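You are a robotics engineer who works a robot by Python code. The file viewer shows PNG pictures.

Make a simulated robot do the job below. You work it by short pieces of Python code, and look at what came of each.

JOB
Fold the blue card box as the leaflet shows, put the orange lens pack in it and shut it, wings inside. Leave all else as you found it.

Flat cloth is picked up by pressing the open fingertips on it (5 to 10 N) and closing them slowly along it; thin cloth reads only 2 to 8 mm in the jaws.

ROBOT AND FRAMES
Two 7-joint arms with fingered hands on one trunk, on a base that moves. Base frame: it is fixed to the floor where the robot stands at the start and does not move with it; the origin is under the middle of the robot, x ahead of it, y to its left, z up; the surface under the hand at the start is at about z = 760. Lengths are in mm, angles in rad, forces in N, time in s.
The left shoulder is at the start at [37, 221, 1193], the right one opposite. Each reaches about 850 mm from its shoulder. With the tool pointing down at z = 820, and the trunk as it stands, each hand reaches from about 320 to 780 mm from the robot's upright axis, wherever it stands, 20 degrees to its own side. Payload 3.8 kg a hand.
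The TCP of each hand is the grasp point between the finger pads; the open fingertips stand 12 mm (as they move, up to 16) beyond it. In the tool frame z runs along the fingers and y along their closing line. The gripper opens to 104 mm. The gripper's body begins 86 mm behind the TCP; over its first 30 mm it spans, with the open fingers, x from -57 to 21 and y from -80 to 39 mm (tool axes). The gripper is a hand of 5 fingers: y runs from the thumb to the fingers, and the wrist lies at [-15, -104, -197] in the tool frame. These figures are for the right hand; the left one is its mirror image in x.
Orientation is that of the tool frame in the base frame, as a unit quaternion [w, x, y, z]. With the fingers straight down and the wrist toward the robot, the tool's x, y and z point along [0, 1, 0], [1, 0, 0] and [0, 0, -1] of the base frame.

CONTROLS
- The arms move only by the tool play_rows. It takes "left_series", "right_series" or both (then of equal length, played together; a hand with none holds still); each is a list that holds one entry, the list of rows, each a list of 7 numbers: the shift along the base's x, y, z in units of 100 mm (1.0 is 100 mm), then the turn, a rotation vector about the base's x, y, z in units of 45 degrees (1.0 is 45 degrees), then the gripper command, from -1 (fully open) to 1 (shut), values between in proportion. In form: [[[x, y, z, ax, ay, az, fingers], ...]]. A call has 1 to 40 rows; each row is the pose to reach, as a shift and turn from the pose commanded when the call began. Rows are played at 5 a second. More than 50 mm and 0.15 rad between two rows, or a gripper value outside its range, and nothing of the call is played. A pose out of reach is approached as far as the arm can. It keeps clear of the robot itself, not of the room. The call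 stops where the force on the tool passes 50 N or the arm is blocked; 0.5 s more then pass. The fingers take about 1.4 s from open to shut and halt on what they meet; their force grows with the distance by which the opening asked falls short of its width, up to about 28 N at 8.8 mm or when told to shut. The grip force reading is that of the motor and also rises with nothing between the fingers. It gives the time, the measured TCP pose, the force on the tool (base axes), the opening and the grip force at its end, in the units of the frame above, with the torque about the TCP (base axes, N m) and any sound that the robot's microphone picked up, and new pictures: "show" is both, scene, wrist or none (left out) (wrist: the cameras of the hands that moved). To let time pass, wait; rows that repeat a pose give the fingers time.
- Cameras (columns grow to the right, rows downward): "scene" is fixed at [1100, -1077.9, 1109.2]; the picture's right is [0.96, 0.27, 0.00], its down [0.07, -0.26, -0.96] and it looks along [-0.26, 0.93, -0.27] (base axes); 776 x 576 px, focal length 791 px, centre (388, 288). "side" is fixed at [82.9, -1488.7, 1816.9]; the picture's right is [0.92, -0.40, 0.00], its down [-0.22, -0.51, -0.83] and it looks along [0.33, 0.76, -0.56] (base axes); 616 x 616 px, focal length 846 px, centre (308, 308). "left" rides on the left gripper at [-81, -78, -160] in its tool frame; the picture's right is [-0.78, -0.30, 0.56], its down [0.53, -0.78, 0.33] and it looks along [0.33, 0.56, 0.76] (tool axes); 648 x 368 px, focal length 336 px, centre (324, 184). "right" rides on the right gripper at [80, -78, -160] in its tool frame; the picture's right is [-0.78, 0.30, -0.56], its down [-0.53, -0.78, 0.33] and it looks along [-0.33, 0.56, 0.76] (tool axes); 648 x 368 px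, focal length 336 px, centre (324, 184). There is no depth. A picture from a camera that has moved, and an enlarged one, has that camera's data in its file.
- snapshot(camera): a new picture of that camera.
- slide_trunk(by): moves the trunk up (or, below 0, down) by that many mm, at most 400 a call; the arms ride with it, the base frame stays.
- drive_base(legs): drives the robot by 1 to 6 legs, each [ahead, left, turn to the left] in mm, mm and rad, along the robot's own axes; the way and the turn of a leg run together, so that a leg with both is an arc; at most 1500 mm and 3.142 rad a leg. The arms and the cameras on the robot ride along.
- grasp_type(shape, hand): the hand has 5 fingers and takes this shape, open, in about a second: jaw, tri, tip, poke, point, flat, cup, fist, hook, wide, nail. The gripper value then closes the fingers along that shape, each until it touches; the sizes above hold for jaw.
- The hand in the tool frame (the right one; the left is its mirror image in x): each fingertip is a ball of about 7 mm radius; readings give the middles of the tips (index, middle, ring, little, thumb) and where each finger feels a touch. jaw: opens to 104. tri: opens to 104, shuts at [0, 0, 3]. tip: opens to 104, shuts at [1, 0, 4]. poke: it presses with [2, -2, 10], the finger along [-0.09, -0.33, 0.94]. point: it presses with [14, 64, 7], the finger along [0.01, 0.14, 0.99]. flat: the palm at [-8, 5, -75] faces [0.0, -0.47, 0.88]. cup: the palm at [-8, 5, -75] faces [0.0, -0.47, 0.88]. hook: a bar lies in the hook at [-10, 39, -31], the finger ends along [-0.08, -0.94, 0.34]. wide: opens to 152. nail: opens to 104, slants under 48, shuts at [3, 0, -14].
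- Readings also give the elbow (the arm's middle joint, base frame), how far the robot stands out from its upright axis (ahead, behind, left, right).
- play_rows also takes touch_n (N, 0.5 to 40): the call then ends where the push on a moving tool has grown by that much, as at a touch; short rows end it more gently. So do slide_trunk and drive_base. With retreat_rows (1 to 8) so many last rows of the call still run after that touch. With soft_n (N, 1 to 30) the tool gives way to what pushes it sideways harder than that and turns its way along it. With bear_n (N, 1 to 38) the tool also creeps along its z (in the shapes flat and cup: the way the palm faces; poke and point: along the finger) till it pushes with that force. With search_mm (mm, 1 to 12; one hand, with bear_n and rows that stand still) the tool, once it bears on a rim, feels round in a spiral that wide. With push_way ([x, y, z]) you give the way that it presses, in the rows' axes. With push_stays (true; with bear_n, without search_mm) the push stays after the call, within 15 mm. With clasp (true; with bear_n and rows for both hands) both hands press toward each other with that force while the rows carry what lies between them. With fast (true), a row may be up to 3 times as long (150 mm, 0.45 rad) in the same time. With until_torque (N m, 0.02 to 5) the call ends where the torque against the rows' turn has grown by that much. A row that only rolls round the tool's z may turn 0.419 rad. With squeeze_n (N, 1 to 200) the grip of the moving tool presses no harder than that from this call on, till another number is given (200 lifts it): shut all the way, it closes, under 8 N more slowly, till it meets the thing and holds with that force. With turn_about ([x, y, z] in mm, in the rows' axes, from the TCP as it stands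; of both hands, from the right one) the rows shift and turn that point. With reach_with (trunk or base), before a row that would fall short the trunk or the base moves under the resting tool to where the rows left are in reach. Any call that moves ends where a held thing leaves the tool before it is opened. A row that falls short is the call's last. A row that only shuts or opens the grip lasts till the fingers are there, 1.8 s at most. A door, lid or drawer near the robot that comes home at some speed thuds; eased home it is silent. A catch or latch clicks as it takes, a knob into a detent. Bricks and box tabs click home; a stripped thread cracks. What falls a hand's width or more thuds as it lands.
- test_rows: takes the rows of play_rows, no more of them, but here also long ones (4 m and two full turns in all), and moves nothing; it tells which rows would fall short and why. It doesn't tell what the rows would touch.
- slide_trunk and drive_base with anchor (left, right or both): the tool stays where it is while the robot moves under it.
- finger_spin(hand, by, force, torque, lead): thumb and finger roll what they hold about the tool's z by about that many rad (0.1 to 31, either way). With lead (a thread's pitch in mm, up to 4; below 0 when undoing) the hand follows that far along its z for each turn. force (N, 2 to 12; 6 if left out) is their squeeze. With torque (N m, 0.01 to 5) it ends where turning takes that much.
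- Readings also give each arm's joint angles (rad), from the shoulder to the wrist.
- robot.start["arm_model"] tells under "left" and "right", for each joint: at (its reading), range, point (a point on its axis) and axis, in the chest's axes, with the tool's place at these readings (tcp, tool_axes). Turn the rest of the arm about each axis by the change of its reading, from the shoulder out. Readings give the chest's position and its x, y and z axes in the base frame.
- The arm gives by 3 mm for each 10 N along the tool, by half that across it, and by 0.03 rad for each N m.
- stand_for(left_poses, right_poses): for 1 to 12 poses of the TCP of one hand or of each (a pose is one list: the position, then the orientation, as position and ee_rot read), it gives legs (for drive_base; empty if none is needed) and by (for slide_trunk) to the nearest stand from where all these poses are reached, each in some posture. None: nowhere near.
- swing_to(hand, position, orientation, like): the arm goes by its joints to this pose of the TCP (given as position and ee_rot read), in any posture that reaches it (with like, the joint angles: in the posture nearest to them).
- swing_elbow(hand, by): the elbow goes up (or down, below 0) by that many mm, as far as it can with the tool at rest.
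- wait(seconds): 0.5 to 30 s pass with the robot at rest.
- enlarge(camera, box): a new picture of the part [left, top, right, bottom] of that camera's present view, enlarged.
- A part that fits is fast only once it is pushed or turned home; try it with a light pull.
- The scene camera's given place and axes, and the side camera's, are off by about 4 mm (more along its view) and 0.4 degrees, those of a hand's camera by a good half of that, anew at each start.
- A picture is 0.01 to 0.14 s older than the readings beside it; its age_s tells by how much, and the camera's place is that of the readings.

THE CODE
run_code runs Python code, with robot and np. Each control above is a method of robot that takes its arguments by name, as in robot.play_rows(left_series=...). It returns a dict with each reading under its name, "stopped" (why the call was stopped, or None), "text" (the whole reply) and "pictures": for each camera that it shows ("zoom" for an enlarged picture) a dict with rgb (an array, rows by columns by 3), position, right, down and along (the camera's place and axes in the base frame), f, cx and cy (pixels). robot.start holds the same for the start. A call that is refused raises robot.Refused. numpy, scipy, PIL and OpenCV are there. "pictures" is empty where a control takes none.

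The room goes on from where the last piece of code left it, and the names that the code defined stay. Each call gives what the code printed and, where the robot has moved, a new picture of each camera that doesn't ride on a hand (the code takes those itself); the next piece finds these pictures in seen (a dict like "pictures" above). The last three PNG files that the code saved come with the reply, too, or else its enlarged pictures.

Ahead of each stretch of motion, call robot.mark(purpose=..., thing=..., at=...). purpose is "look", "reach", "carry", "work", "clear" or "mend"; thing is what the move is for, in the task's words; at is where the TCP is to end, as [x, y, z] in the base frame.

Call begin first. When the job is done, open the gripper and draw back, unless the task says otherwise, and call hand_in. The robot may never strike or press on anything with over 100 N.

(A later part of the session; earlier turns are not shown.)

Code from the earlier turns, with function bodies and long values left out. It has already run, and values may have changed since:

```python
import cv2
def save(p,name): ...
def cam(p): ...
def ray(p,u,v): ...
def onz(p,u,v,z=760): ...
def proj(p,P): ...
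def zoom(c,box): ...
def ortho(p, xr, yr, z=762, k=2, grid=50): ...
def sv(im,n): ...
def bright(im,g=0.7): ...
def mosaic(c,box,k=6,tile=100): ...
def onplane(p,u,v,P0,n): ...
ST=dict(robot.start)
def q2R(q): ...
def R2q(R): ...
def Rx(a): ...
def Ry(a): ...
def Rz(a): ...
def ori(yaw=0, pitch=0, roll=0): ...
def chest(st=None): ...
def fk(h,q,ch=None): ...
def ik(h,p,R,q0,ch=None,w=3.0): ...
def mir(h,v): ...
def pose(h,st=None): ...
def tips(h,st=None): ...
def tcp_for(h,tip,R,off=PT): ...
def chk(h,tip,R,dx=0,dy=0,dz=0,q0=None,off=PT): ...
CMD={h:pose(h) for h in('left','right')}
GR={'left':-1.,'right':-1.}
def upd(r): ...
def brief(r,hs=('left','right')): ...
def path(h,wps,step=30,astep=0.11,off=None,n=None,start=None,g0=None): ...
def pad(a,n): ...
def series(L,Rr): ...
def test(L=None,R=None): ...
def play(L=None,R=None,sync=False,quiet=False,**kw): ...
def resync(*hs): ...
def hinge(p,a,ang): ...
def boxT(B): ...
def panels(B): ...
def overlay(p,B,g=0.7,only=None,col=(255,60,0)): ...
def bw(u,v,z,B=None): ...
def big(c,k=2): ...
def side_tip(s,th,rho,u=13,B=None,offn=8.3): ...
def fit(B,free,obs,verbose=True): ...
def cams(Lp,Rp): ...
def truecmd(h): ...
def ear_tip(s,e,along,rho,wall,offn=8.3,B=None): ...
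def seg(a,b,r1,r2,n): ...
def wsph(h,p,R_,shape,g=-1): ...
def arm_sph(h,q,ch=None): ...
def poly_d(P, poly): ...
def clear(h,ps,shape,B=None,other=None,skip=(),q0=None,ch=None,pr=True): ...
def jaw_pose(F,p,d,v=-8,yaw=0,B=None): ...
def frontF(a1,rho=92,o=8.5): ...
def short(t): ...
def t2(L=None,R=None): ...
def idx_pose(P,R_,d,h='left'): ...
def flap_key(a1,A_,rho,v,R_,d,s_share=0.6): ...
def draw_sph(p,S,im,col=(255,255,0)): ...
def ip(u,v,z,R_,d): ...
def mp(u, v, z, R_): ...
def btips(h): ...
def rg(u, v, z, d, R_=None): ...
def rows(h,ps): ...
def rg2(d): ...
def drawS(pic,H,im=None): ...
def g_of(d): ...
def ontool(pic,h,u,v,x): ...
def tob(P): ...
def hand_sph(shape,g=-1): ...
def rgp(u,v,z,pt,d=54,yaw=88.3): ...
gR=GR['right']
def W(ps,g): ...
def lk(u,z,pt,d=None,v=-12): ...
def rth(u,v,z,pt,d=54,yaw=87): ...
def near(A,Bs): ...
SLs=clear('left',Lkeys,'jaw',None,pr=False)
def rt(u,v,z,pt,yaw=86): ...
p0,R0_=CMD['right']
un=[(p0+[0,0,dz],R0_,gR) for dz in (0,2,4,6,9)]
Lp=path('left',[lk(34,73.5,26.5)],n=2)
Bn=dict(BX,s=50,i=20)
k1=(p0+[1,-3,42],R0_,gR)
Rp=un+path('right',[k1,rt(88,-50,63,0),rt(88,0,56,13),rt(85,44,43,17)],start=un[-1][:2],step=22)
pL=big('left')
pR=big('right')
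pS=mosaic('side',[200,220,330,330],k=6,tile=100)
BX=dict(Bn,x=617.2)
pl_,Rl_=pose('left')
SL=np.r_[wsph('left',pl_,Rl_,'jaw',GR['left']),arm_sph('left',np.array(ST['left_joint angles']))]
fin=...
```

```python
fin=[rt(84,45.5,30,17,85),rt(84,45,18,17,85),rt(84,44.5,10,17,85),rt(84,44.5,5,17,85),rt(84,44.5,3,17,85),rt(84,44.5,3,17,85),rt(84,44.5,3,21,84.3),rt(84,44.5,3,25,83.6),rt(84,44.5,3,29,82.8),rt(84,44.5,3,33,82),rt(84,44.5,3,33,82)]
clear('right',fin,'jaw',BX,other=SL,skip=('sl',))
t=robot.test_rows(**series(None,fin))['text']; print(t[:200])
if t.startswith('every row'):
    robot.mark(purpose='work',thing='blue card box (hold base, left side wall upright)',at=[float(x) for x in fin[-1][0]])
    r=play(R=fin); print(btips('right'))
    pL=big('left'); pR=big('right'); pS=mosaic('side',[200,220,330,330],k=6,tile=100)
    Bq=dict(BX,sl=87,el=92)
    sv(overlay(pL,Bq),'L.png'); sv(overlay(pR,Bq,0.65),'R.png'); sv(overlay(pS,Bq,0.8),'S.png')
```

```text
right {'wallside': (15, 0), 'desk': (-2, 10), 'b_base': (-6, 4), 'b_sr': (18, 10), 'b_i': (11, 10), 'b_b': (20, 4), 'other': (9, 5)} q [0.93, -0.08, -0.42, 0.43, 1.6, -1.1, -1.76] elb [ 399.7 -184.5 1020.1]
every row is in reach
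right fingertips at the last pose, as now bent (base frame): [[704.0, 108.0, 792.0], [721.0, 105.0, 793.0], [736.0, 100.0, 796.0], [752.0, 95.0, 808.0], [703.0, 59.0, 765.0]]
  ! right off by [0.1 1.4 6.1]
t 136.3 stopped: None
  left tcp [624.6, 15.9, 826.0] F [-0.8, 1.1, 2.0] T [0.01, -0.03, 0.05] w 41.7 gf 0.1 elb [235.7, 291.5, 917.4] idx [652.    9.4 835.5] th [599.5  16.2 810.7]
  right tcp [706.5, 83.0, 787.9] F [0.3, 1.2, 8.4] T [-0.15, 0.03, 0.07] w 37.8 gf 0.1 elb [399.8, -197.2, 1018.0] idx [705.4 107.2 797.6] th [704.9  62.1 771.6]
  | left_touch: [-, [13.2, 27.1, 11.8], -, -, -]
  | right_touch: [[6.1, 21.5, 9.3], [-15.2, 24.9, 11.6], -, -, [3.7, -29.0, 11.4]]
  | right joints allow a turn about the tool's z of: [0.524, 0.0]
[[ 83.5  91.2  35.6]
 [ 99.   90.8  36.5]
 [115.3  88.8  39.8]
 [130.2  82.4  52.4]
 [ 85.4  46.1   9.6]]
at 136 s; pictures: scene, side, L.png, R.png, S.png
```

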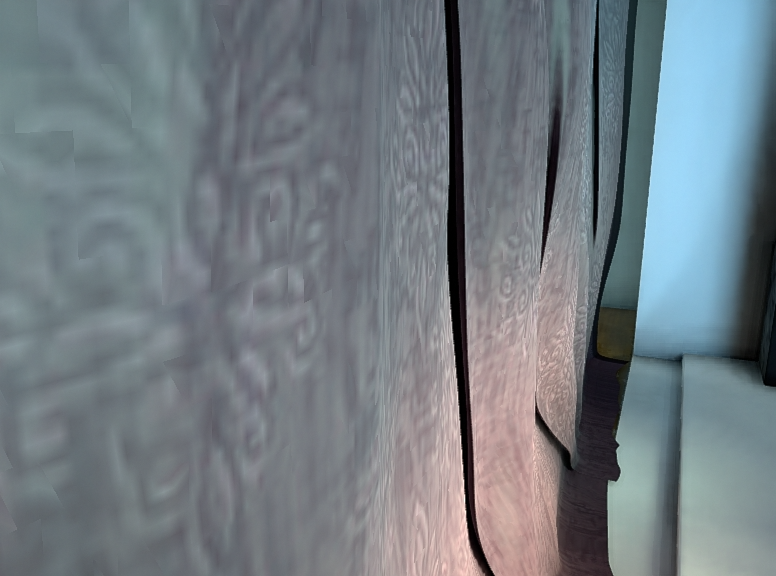

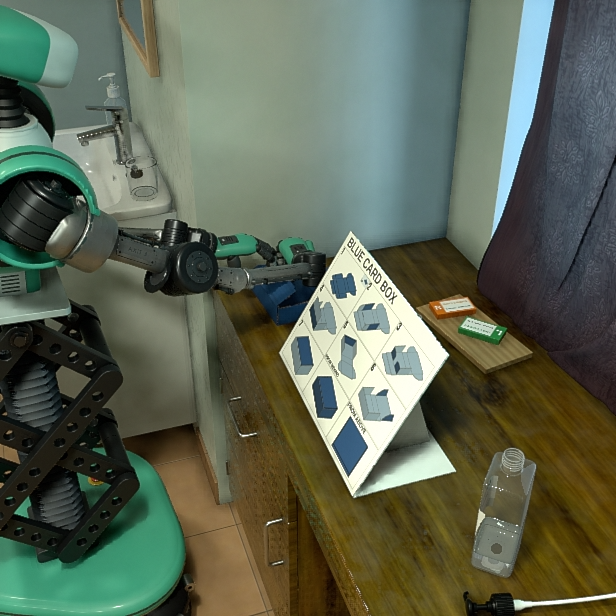

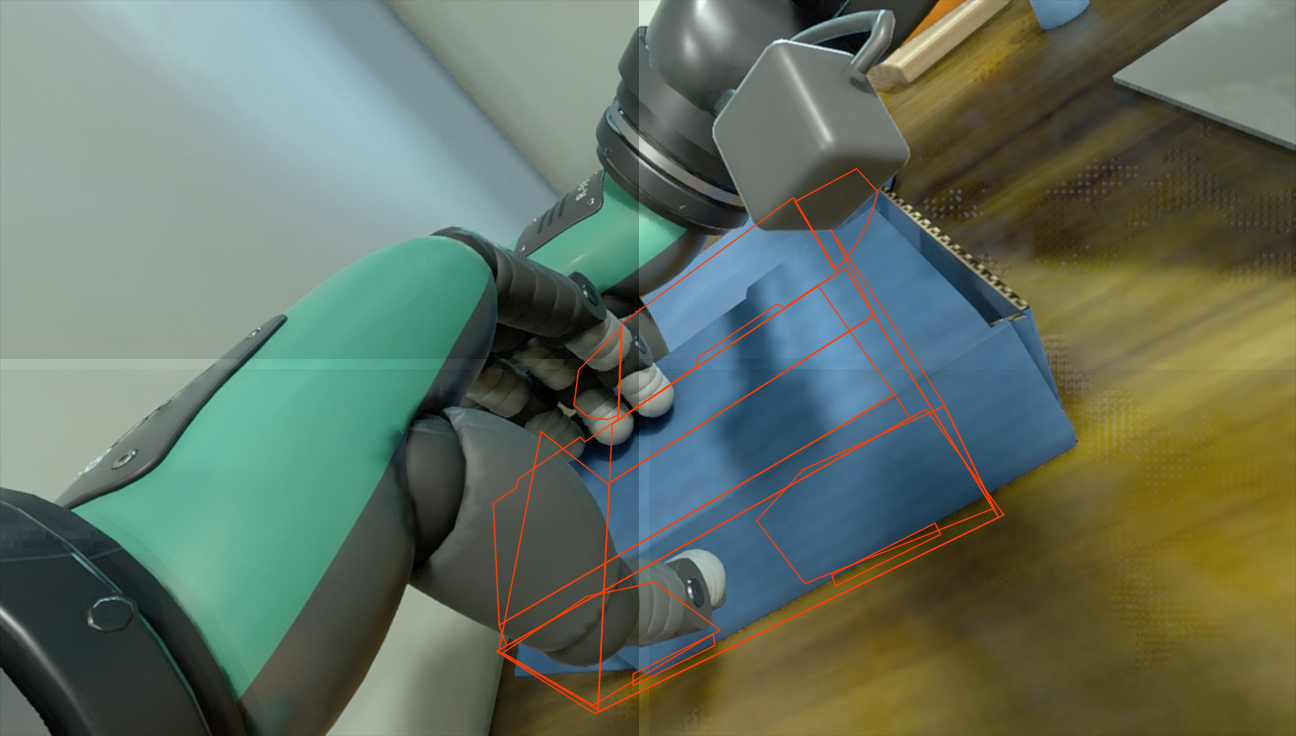

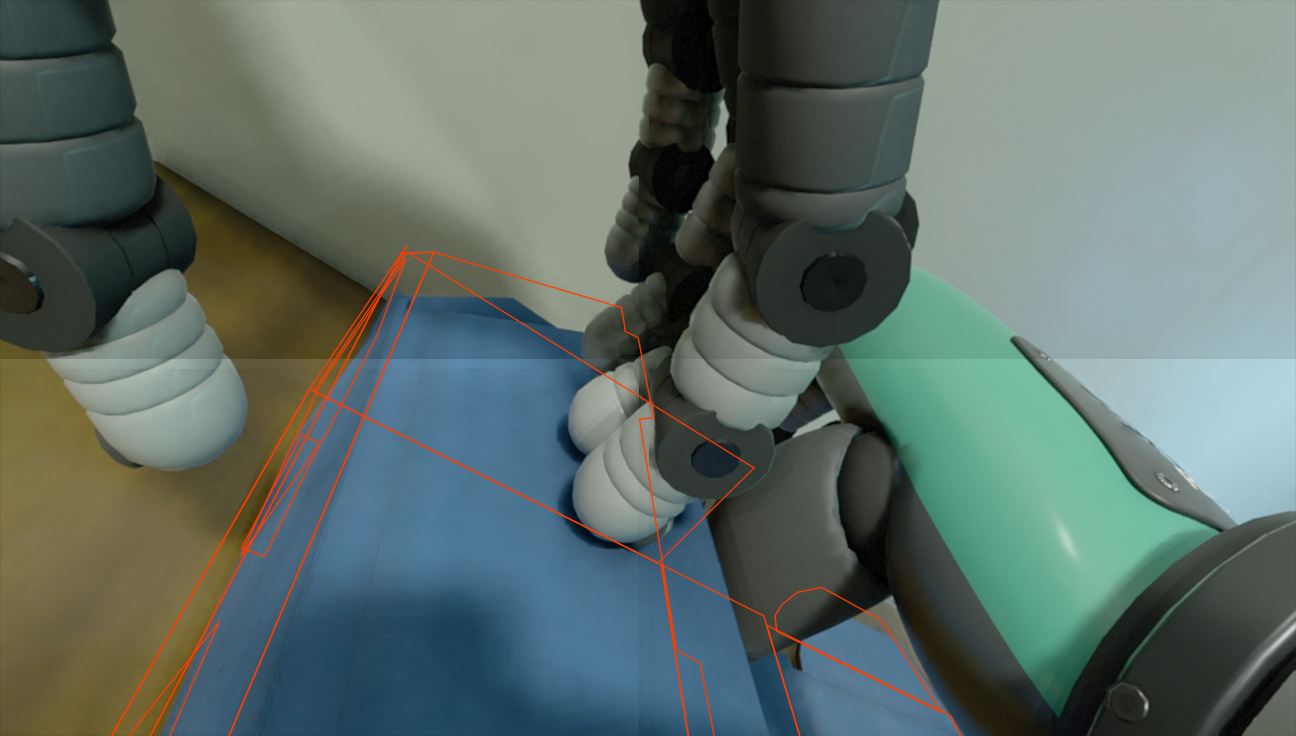

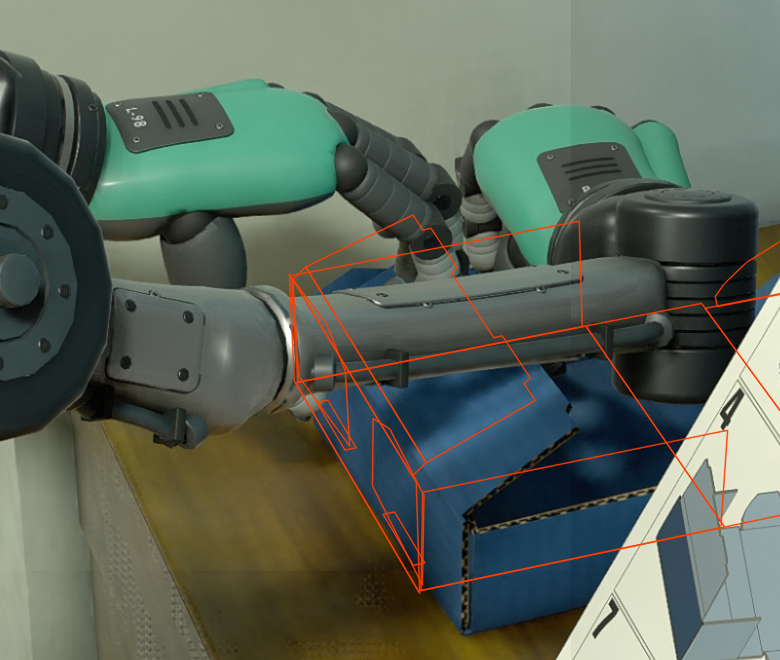

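```python
a_=mosaic('left',[215,280,345,368],k=6,tile=100); sv(bright(a_['rgb'],0.55),'a.png')
b_=mosaic('right',[160,110,320,200],k=6,tile=100); sv(bright(b_['rgb'],0.55),'b.png')
obs=[(pL,'sr',3,1027,305),(pL,'sr',2,886,188),(pL,'f',2,1010,321),(pL,'base',3,1077,442),(pL,'i',6,746,299),(pS,'i',10,577,431),(pS,'f',2,466,514),(pS,'base',3,464,633),(pS,'sr',3,474,531),(pR,'f',1,393,294)]
B2=fit(dict(BX,y=-8,x=625),['x','y','yaw','sr','f','s'],obs)
B2=dict(B2,sl=38,el=100)
sv(overlay(pR,B2,0.6),'R.png')
print([(n,btips(n).tolist()) for n in ('left','right')])
```

```text
{'x': 622.0, 'y': -7.9, 'yaw': -0.5, 'sr': 80.5, 'f': 90.1, 's': 44.8} res [2.9, 3.1, -2.8, -2.0, 0.9, 1.7, 0.1, 1.2, 2.1, 1.7, 0.6, -2.9, 0.2, 1.2, 1.2, -2.3, 0.5, -0.1, -0.1, 2.7]
[('left', [[35.33665048610385, -9.271180037450684, 73.4727550344503], [34.23680919924266, 6.428536188809076, 72.51397478922661], [33.60758504460932, 23.118309797163747, 77.50652262225674], [30.545710506541923, 38.89265666270127, 88.43743773851486], [-17.450936363350365, -5.22601415950745, 48.6661569679834]]), ('right', [[83.51948805019617, 91.21023448655455, 35.62506234575994], [99.0385365463219, 90.82500253254477, 36.46811045619609], [115.30113603819905, 88.84626536800292, 39.786612678653796], [130.19365702181142, 82.41306840145944, 52.38846950780089], [85.41075027308875, 46.10563810865095, 9.58108966894531]])]
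at 136 s; pictures: a.png, b.png, R.png
```

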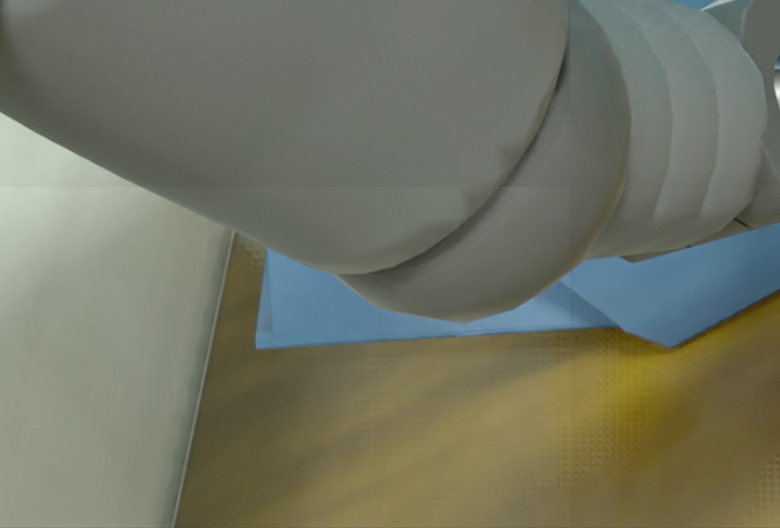

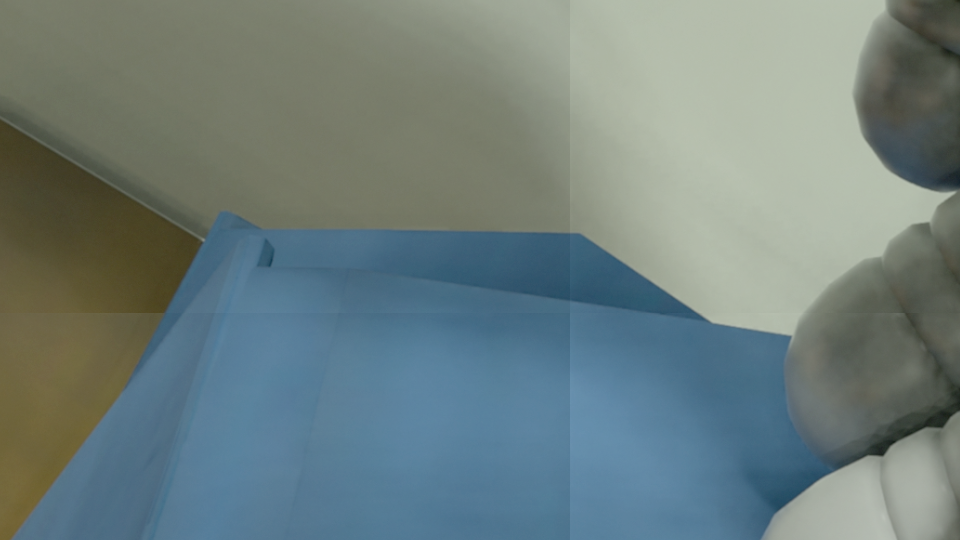

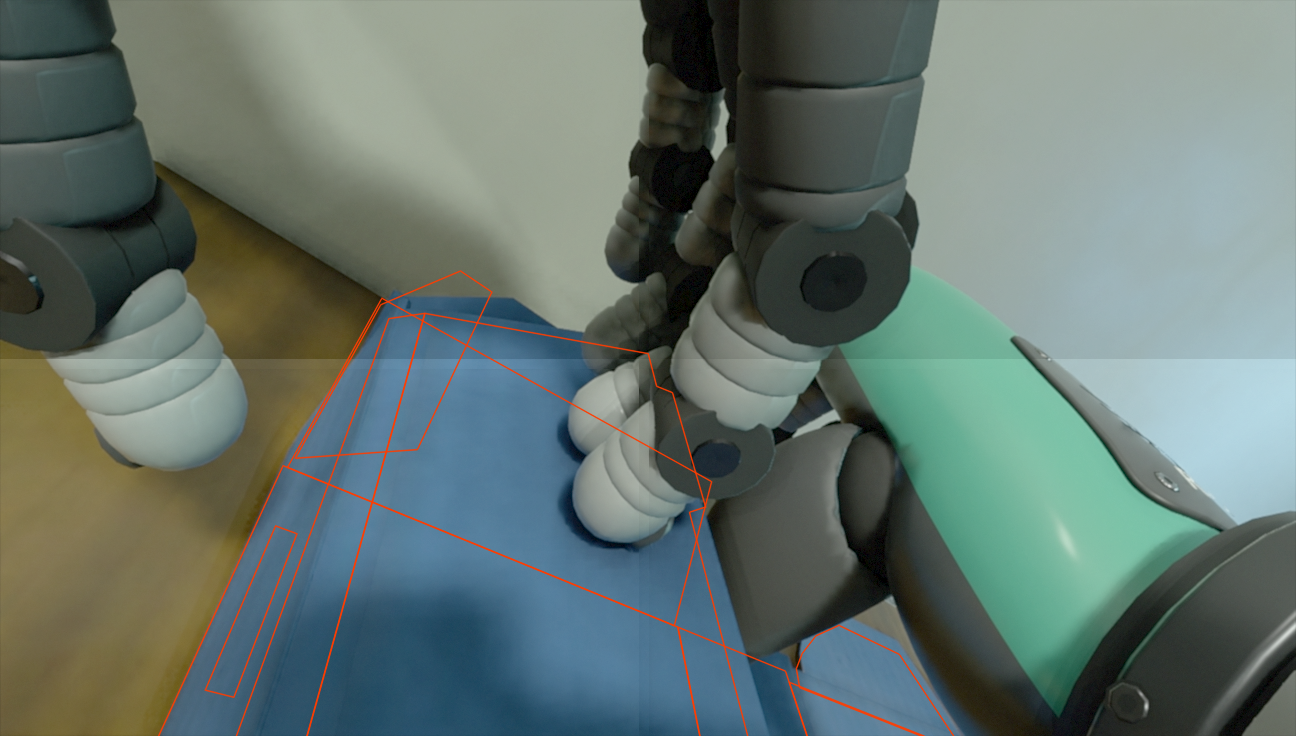

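```python
obs=[(pL,'sr',3,1027,305),(pL,'sr',2,886,188),(pL,'f',2,1010,321),(pL,'base',3,1077,442),(pL,'i',6,746,299),(pS,'i',10,577,431),(pS,'f',2,466,514),(pS,'base',3,464,633),(pS,'sr',3,474,531),
(b_,'f',1,250,240),(b_,'sl',3,224,214),(b_,'el',2,580,234),(a_,'sl',3,259,347),(a_,'base',0,670,345),(b_,'s',1,345,268)]
B2=fit(dict(B2,el=125),['x','y','yaw','sr','f','s','i','sl','el'],obs)
sv(overlay(b_,B2,0.6),'b.png'); sv(overlay(pL,B2,0.6),'L.png')
iT=np.linalg.inv(boxT(B2)); P=panels(B2)
for k in ('el','i'): print(k,(np.c_[P[k],np.ones(len(P[k]))]@iT.T)[:,:3].round(0).tolist())
for n in ('left','right'): print((np.c_[tips(n),np.ones(5)]@iT.T)[:,:3].round(1).tolist())
```

```text
{'x': 622.6, 'y': -6.8, 'yaw': -1.0, 'sr': 79.7, 'f': 91.0, 's': 35.6, 'i': 30.0, 'sl': 39.9, 'el': 117.7} res [2.6, 3.5, -2.2, -2.2, -0.5, 2.0, -1.0, 1.8, 1.6, 2.1, 0.7, -2.9, 0.4, 0.5, 0.8, -2.9, 0.2, -0.2, -0.3, 1.9, -1.4, 1.5, -2.0, 2.0, 1.7, -0.7, 0.7, -1.0, -0.6, 0.3]
el [[2.0, 78.0, 2.0], [2.0, 111.0, 29.0], [20.0, 88.0, 56.0], [29.0, 69.0, 63.0], [29.0, 44.0, 42.0]]
i [[5.0, 73.0, 54.0], [47.0, 70.0, 72.0], [47.0, 59.0, 72.0], [50.0, 57.0, 73.0], [50.0, 26.0, 73.0], [47.0, 25.0, 72.0], [47.0, -24.0, 72.0], [50.0, -26.0, 73.0], [50.0, -57.0, 73.0], [47.0, -58.0, 72.0], [47.0, -70.0, 72.0], [5.0, -73.0, 54.0]]
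[[29.1, 16.7, 73.5], [28.6, 32.4, 72.5], [28.5, 49.1, 77.5], [26.0, 65.0, 88.4], [-23.5, 22.6, 48.7]]
[[80.8, 115.4, 35.6], [96.3, 114.5, 36.5], [112.4, 112.0, 39.8], [127.1, 105.0, 52.4], [81.1, 70.3, 9.6]]
at 136 s; pictures: b.png, L.png
```

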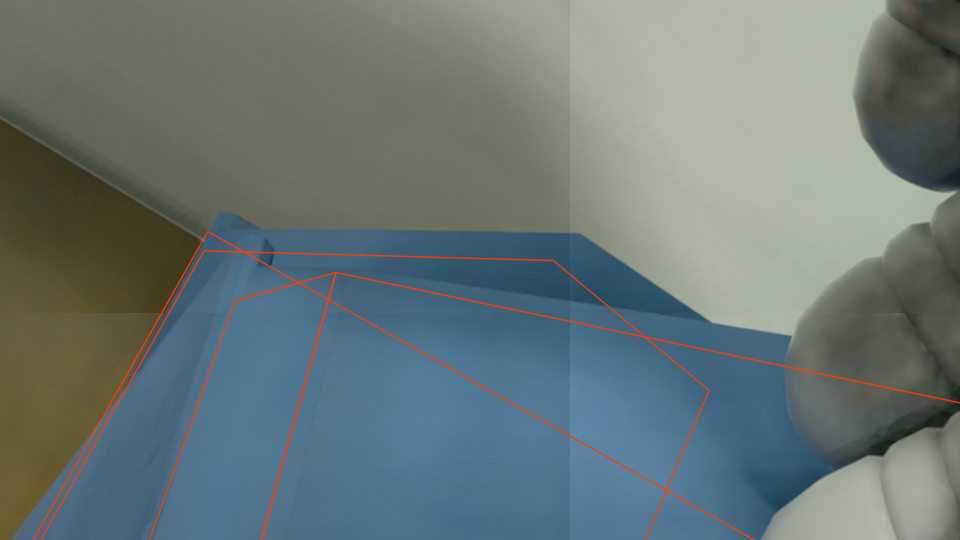

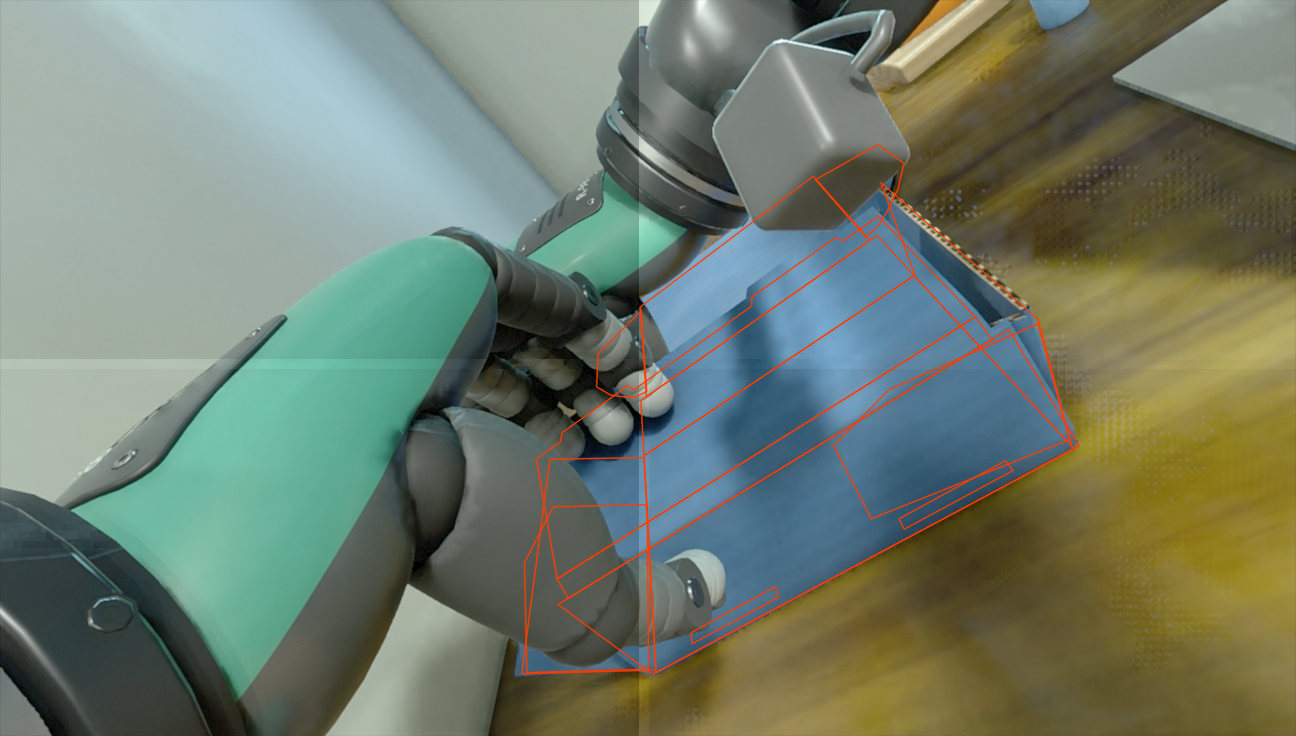

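```python
BX=dict(B2); BX['er']=90
def rt(u,v,z,pt,yaw,d): return rth(u,v,z,pt,d,yaw)
pl_,Rl_=pose('left'); SL=np.r_[wsph('left',pl_,Rl_,'jaw',GR['left']),arm_sph('left',np.array(ST['left_joint angles']))]
Rp=[rt(81,69,7,32.5,82.5,63),rt(81,69,9.5,31,83,63),rt(81,69,9.5,26,85,63),rt(81,69,9.5,21,87,63)]
clear('right',Rp,'jaw',dict(BX,sl=45),other=SL)
cl=[rt(81,69,9.5,21,87,50),rt(81,68.5,9.5,22,87.5,37),rt(81,68,9.5,24,88,25),rt(81,67.5,9.5,26,88,15)]
clear('right',cl,'jaw',dict(BX,sl=88),other=SL,skip=('sl',))
t=robot.test_rows(**series(None,Rp+cl))['text']; print(t[:200])
if t.startswith('every row'):
    robot.mark(purpose='mend',thing='blue card box (fingers outside the left side wall)',at=[float(x) for x in Rp[-1][0]])
    r=play(R=Rp); print(btips('right').round(1))
    pL=big('left'); pR=big('right'); pS=mosaic('side',[200,220,330,330],k=6,tile=100)
    Bq=dict(BX,sl=55)
    sv(overlay(pL,Bq),'L.png'); sv(overlay(pR,Bq,0.65),'R.png'); sv(overlay(pS,Bq,0.8),'S.png')
```

```text
right {'wallside': (13, 3), 'desk': (2, 0), 'b_base': (-2, 0), 'b_sl': (1, 0), 'b_el': (34, 0), 'b_i': (10, 0), 'b_b': (31, 0), 'other': (12, 0)} q [1.11, -0.13, -0.75, 0.27, 1.7, -1.08, -1.67] elb [ 420.6 -162.  1061. ]
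right {'wallside': (22, 0), 'desk': (4, 0), 'b_base': (1, 3), 'b_i': (14, 3), 'b_b': (13, 3), 'other': (15, 0), 'ikerr': (-3, 3)} q [1.1, -0.1, -0.68, 0.19, 1.77, -1.15, -1.83] elb [ 421.9 -171.  1059.8]
every row is in reach
right fingertips at the last pose, as now bent (base frame): [[701.0, 89.0, 784.0], [717.0, 91.0, 785.0], [733.0, 90.0, 788.0], [749.0, 86.0, 801.0], [704.0, 42.0, 764.0]]
t 137.9 stopped: None
  left tcp [624.8, 15.1, 827.1] F [-1.5, -0.7, 1.9] T [0.07, -0.1, 0.01] w 42.3 gf 0.0 elb [235.7, 291.5, 917.4] idx [652.2   8.5 836.6] th [599.7  15.5 811.8]
  right tcp [706.3, 88.9, 786.2] F [0.9, 1.0, 4.2] T [-0.09, 0.01, -0.01] w 50.4 gf 0.1 elb [422.4, -164.3, 1061.5] idx [702.2 121.  793.2] th [705.   58.1 771.8]
  | left_touch: [-, [14.0, 27.2, 12.3], -, -, -]
  | right_touch: [-, -, -, -, [2.2, -37.3, 11.9]]
  | right joints allow a turn about the tool's z of: [0.524, 0.0]
[[ 77.4 129.1  31.2]
 [ 93.9 126.8  30.2]
 [109.5 126.1  35.4]
 [126.5 124.1  47.1]
 [ 81.3  66.3   9.8]]
at 138 s; pictures: scene, side, L.png, R.png, S.png
```

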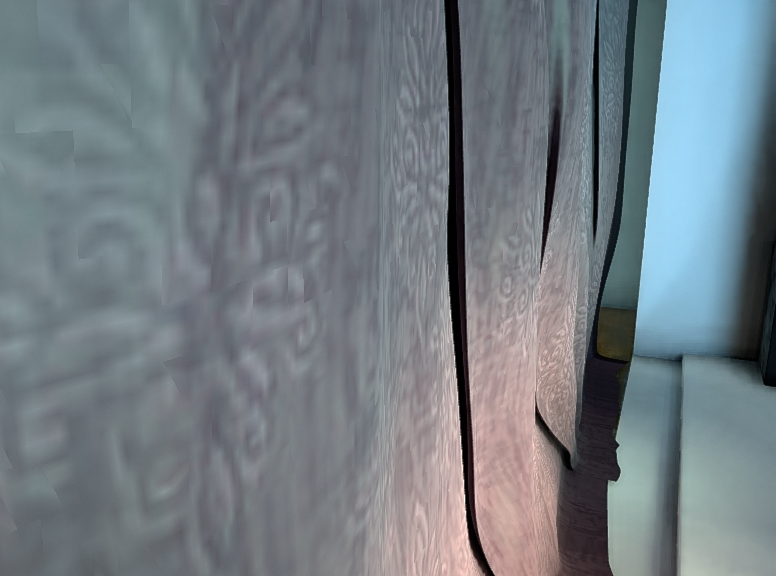

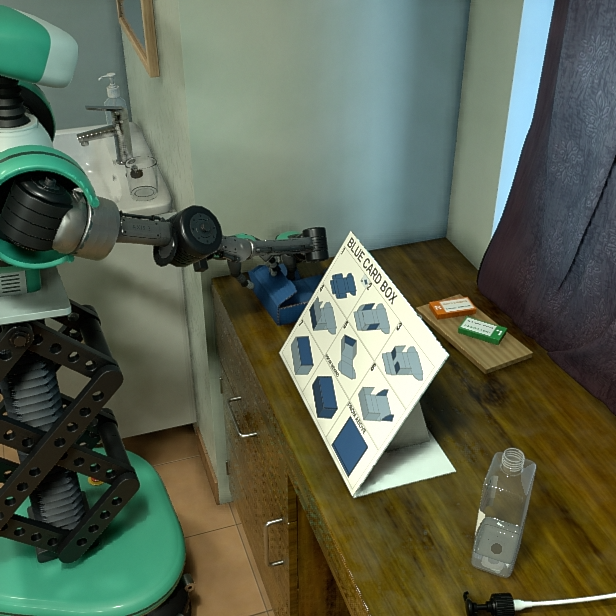

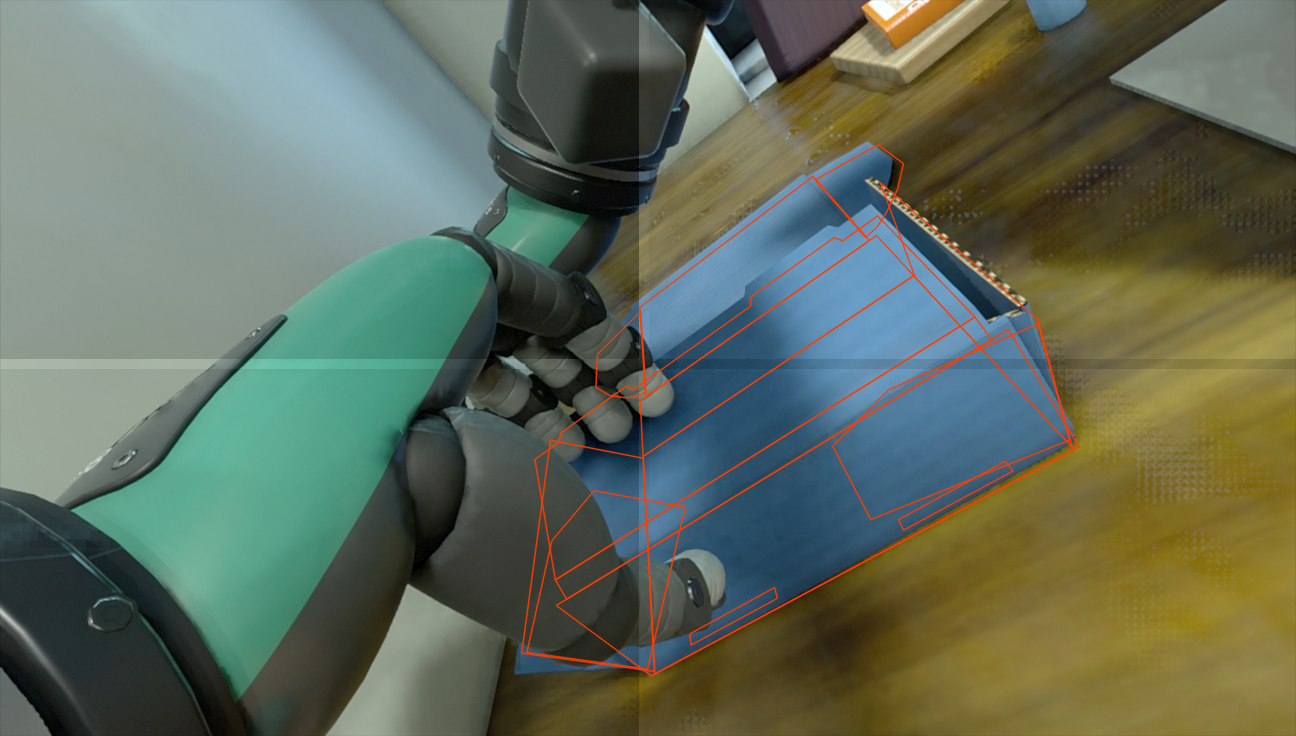

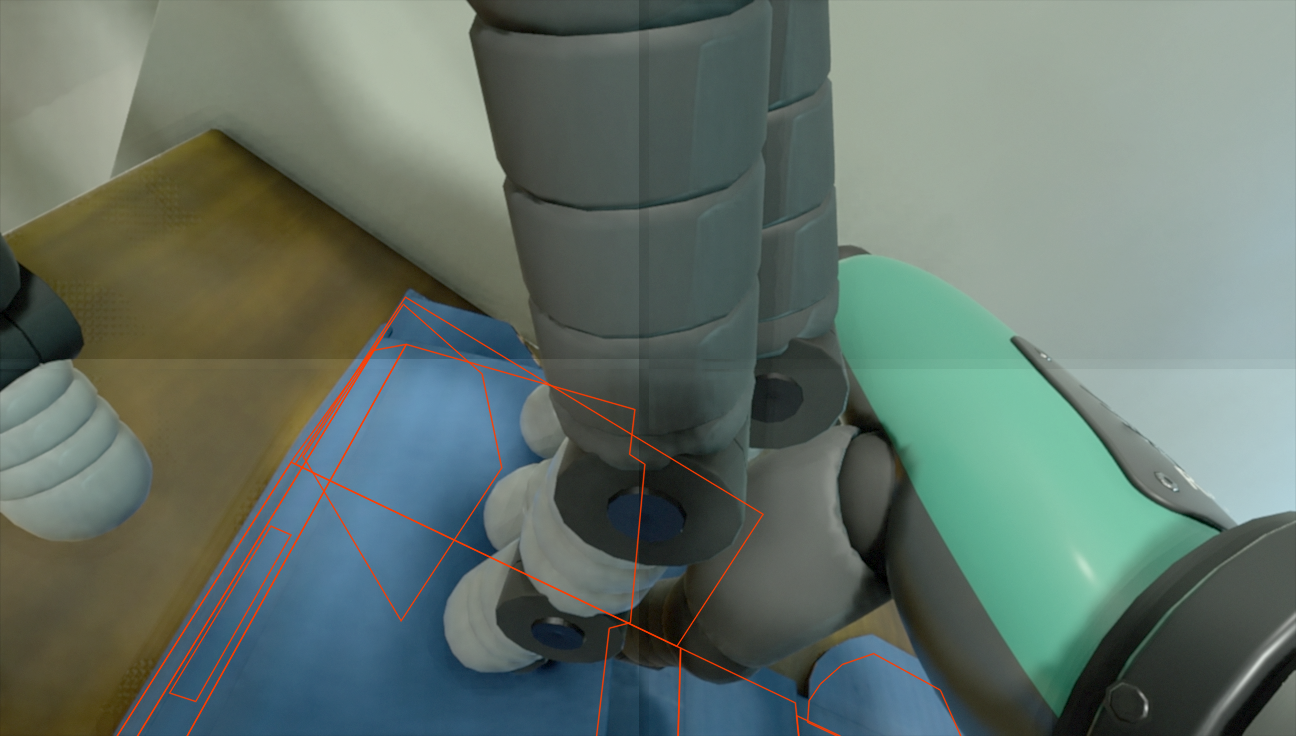

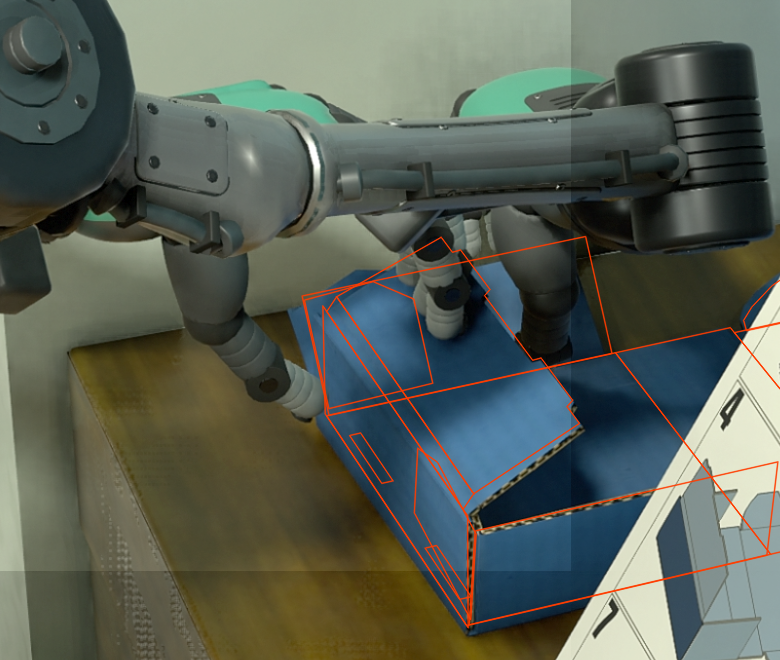

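```python
cl=[rt(81,69,10.5,20,87,56),rt(81,69,10.5,20,87,48),rt(81,69,10.5,21,87,40),rt(81,69,10.5,22,87.5,33),rt(81,68.5,10.5,24,88,26),rt(81,68,10.5,26,88,20)]
p_,R_,_=rt(81,68,10,26,88,18); cl+=[(p_,R_,1.0)]*2
clear('right',cl,'jaw',dict(BX,sl=88),other=SL,skip=('sl',))
t=robot.test_rows(**series(None,cl))['text']; print(t[:100])
if t.startswith('every row'):
    robot.mark(purpose='work',thing='blue card box (left side wall upright)',at=[float(x) for x in cl[-1][0]])
    r=play(R=cl,squeeze_n=20); print(btips('right').round(1))
    pL=big('left'); pR=big('right'); pS=mosaic('side',[200,220,330,330],k=6,tile=100)
    Bq=dict(BX,sl=88,el=92)
    sv(overlay(pL,Bq),'L.png'); sv(overlay(pR,Bq,0.65),'R.png'); sv(overlay(pS,Bq,0.8),'S.png')
```

```text
right {'wallside': (17, 0), 'desk': (5, 0), 'b_base': (2, 5), 'b_i': (14, 1), 'b_b': (14, 6), 'other': (15, 0), 'ikerr': (-3, 7)} q [1.11, -0.1, -0.76, 0.19, 1.85, -1.14, -1.83] elb [ 421.2 -170.4 1061.1]
every row is in reach
right fingertips at the last pose, as now bent (base frame): [[700.0, 98.0, 78
  ! right off by [-1.4 -0.8  4.2]
t 139.9 stopped: None
  left tcp [625.3, 15.4, 827.0] F [-0.6, 1.1, 3.0] T [0.05, -0.07, 0.01] w 42.2 gf 0.1 elb [233.5, 290.1, 918.8] idx [652.7   8.9 836.5] th [600.2  15.7 811.7]
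  right tcp [703.6, 66.0, 782.4] F [3.9, -0.3, 6.6] T [-0.08, 0.08, 0.04] w 12.5 gf 19.9 elb [422.3, -180.7, 1057.6] idx [698.   76.5 784.6] th [701.5  63.7 783.2]
  | left_touch: [-, [13.8, 26.9, 12.0], -, -, -]
  | right_touch: [[4.5, 5.7, 0.5], [-11.0, 6.8, -0.2], -, [-40.4, 16.7, -14.1], [0.8, 1.9, 1.0]]
  | right joints allow a turn about the tool's z of: [0.698, 0.0]
[[ 73.9  84.6  22.6]
 [ 91.4  85.2  22.7]
 [107.1  88.6  27.9]
 [123.5  85.9  39.8]
 [ 77.7  71.9  21.2]]
at 140 s; pictures: scene, side, L.png, R.png, S.png
```

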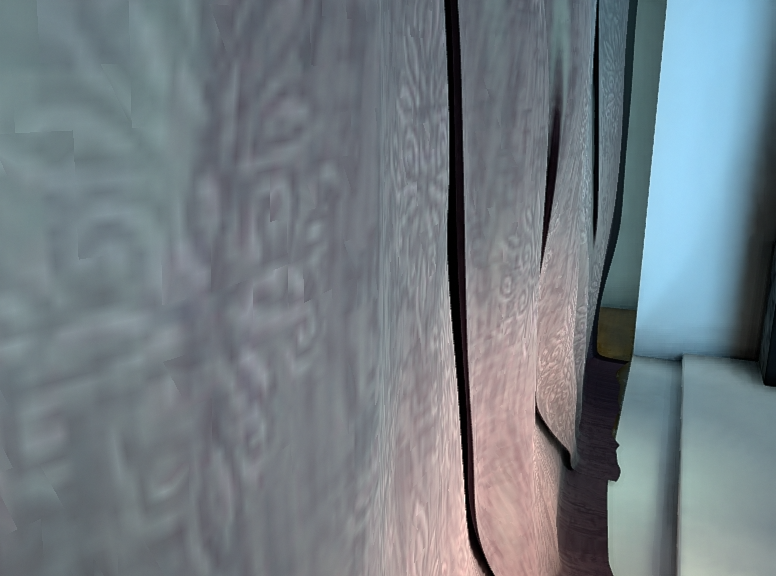

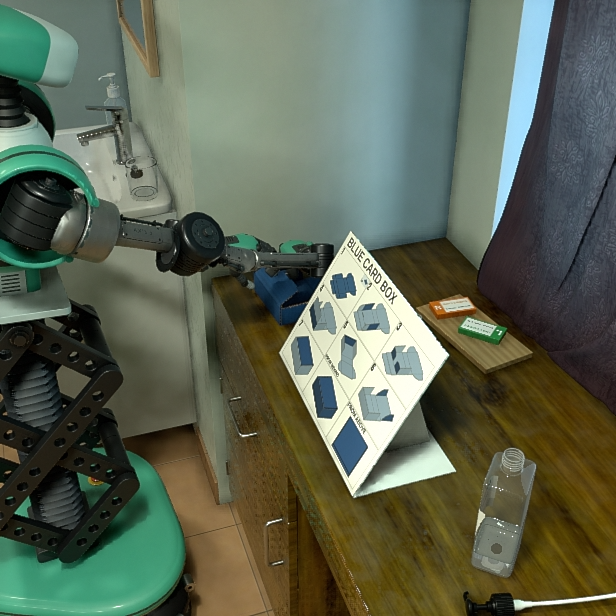

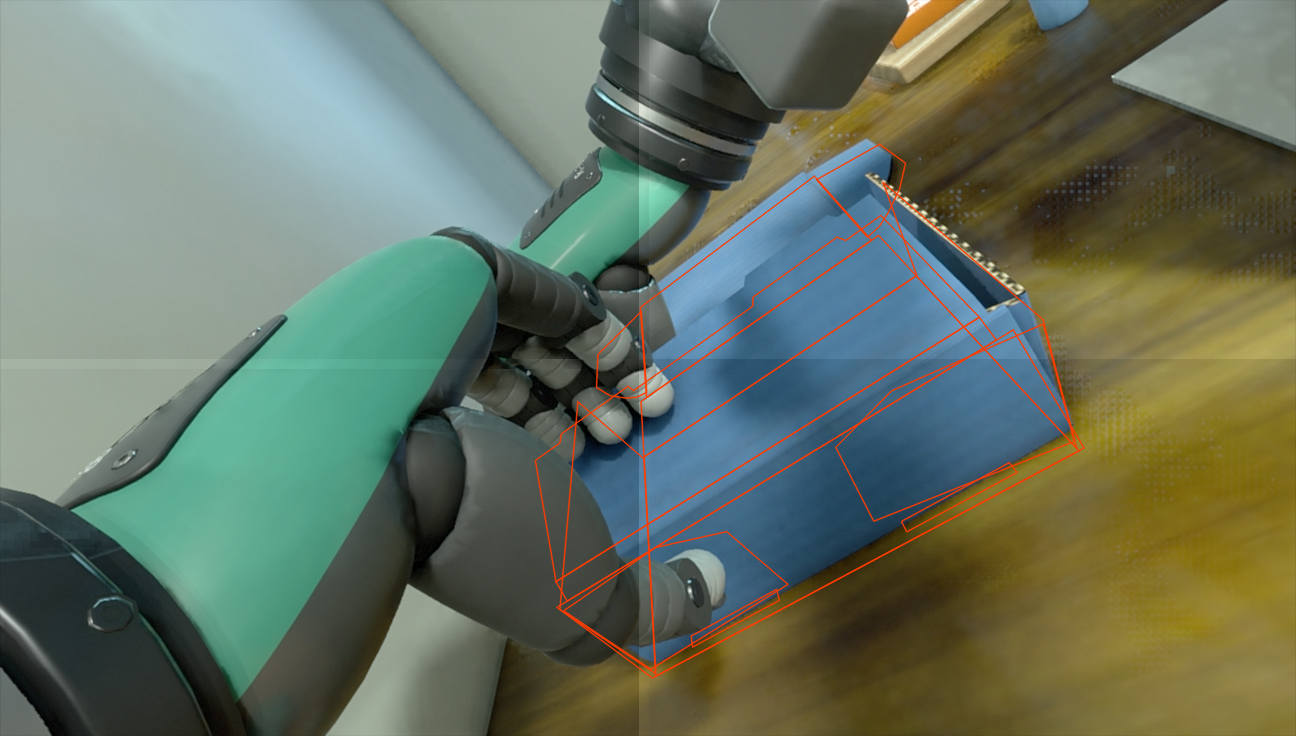

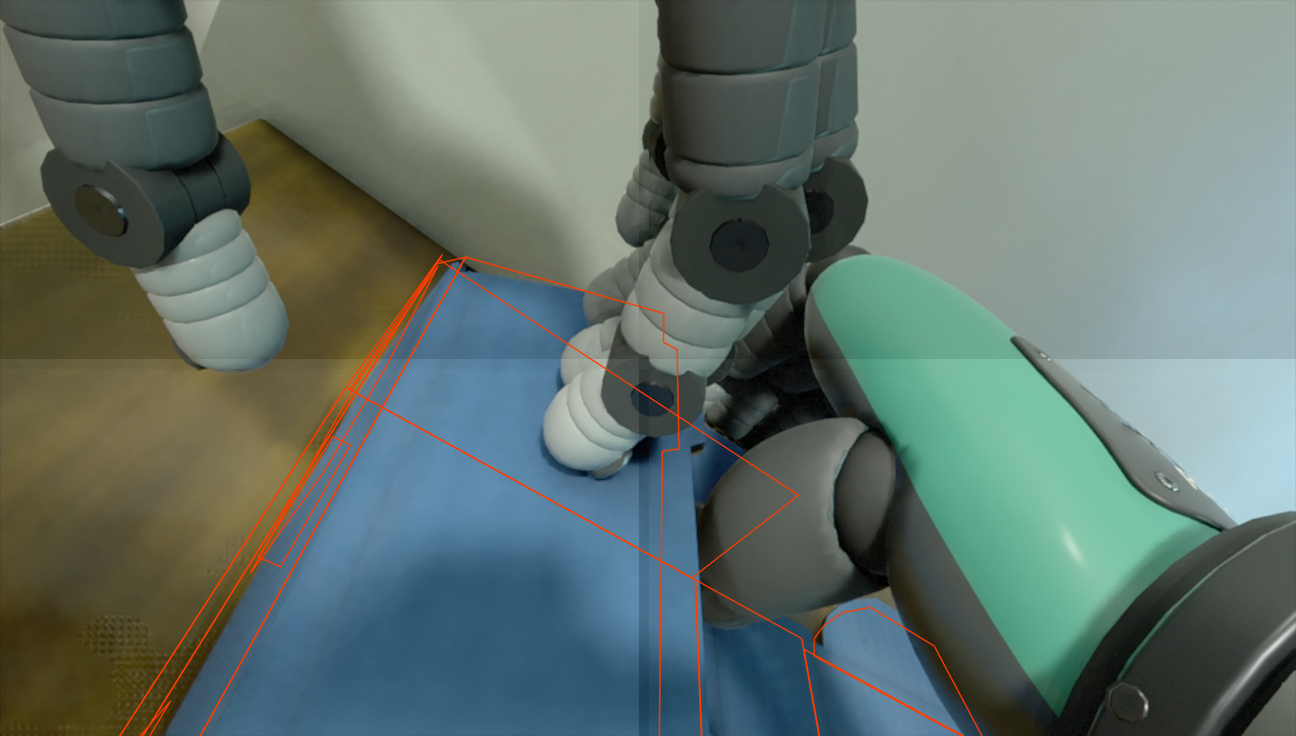

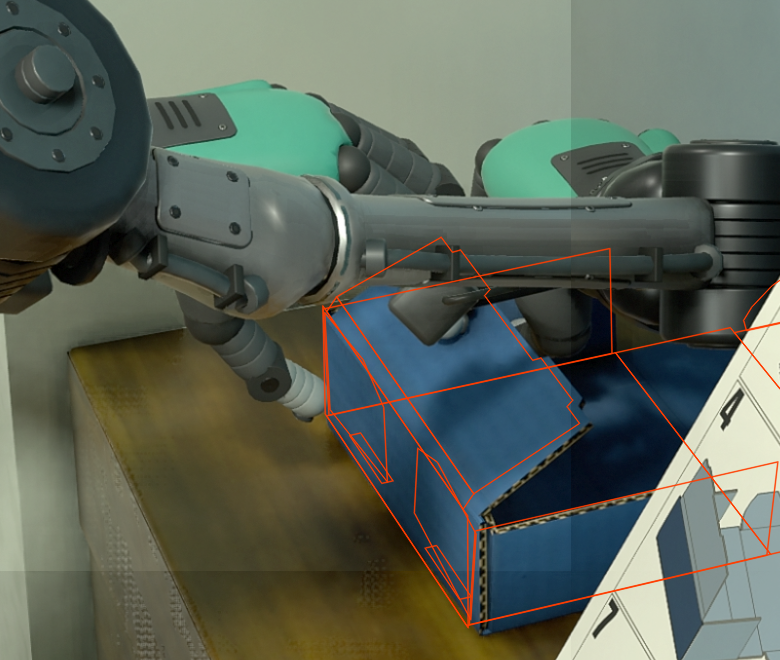

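```python
b_=mosaic('right',[190,110,310,180],k=6,tile=100); sv(bright(b_['rgb'],0.55),'b.png')
c_=mosaic('side',[240,260,310,330],k=6,tile=100); sv(cv2.resize(bright(c_['rgb'],0.7),None,fx=2,fy=2),'c.png')
obs=[(pL,'sr',3,1022,291),(pL,'sr',2,870,176),(pL,'f',2,1008,307),(pL,'base',3,1071,432),(pL,'base',0,646,661),(pL,'i',6,744,287),(pL,'i',10,870,196),(pS,'i',10,588,424),(pS,'f',2,481,516),(pS,'base',3,481,631),(pS,'sr',3,491,531),
(pR,'f',1,450,262)]
B2=fit(Bq,['x','y','yaw','sr','f','s','i'],obs)
sv(overlay(pR,B2,0.6),'R.png')
iT=np.linalg.inv(boxT(B2))
for n in ('left','right'): print((np.c_[tips(n),np.ones(5)]@iT.T)[:,:3].round(1).tolist())
```

```text
{'x': 628.3, 'y': -8.7, 'yaw': -0.1, 'sr': 81.4, 'f': 88.9, 's': 47.4, 'i': 14.3} res [1.7, 3.6, 1.4, 1.0, 0.3, 2.2, -0.2, -0.0, 4.5, 0.2, 1.0, 1.5, 1.1, 1.1, 0.8, -3.6, 0.6, -0.4, 1.7, -2.7, 0.9, -1.7, 0.1, 0.8]
[[24.3, 17.6, 74.5], [24.4, 33.9, 74.4], [24.2, 50.0, 78.5], [22.0, 65.9, 89.4], [-28.2, 24.4, 49.7]]
[[69.4, 85.4, 22.6], [86.9, 85.7, 22.7], [102.6, 88.8, 27.9], [119.0, 85.9, 39.8], [73.0, 72.6, 21.2]]
at 140 s; pictures: b.png, c.png, R.png
```

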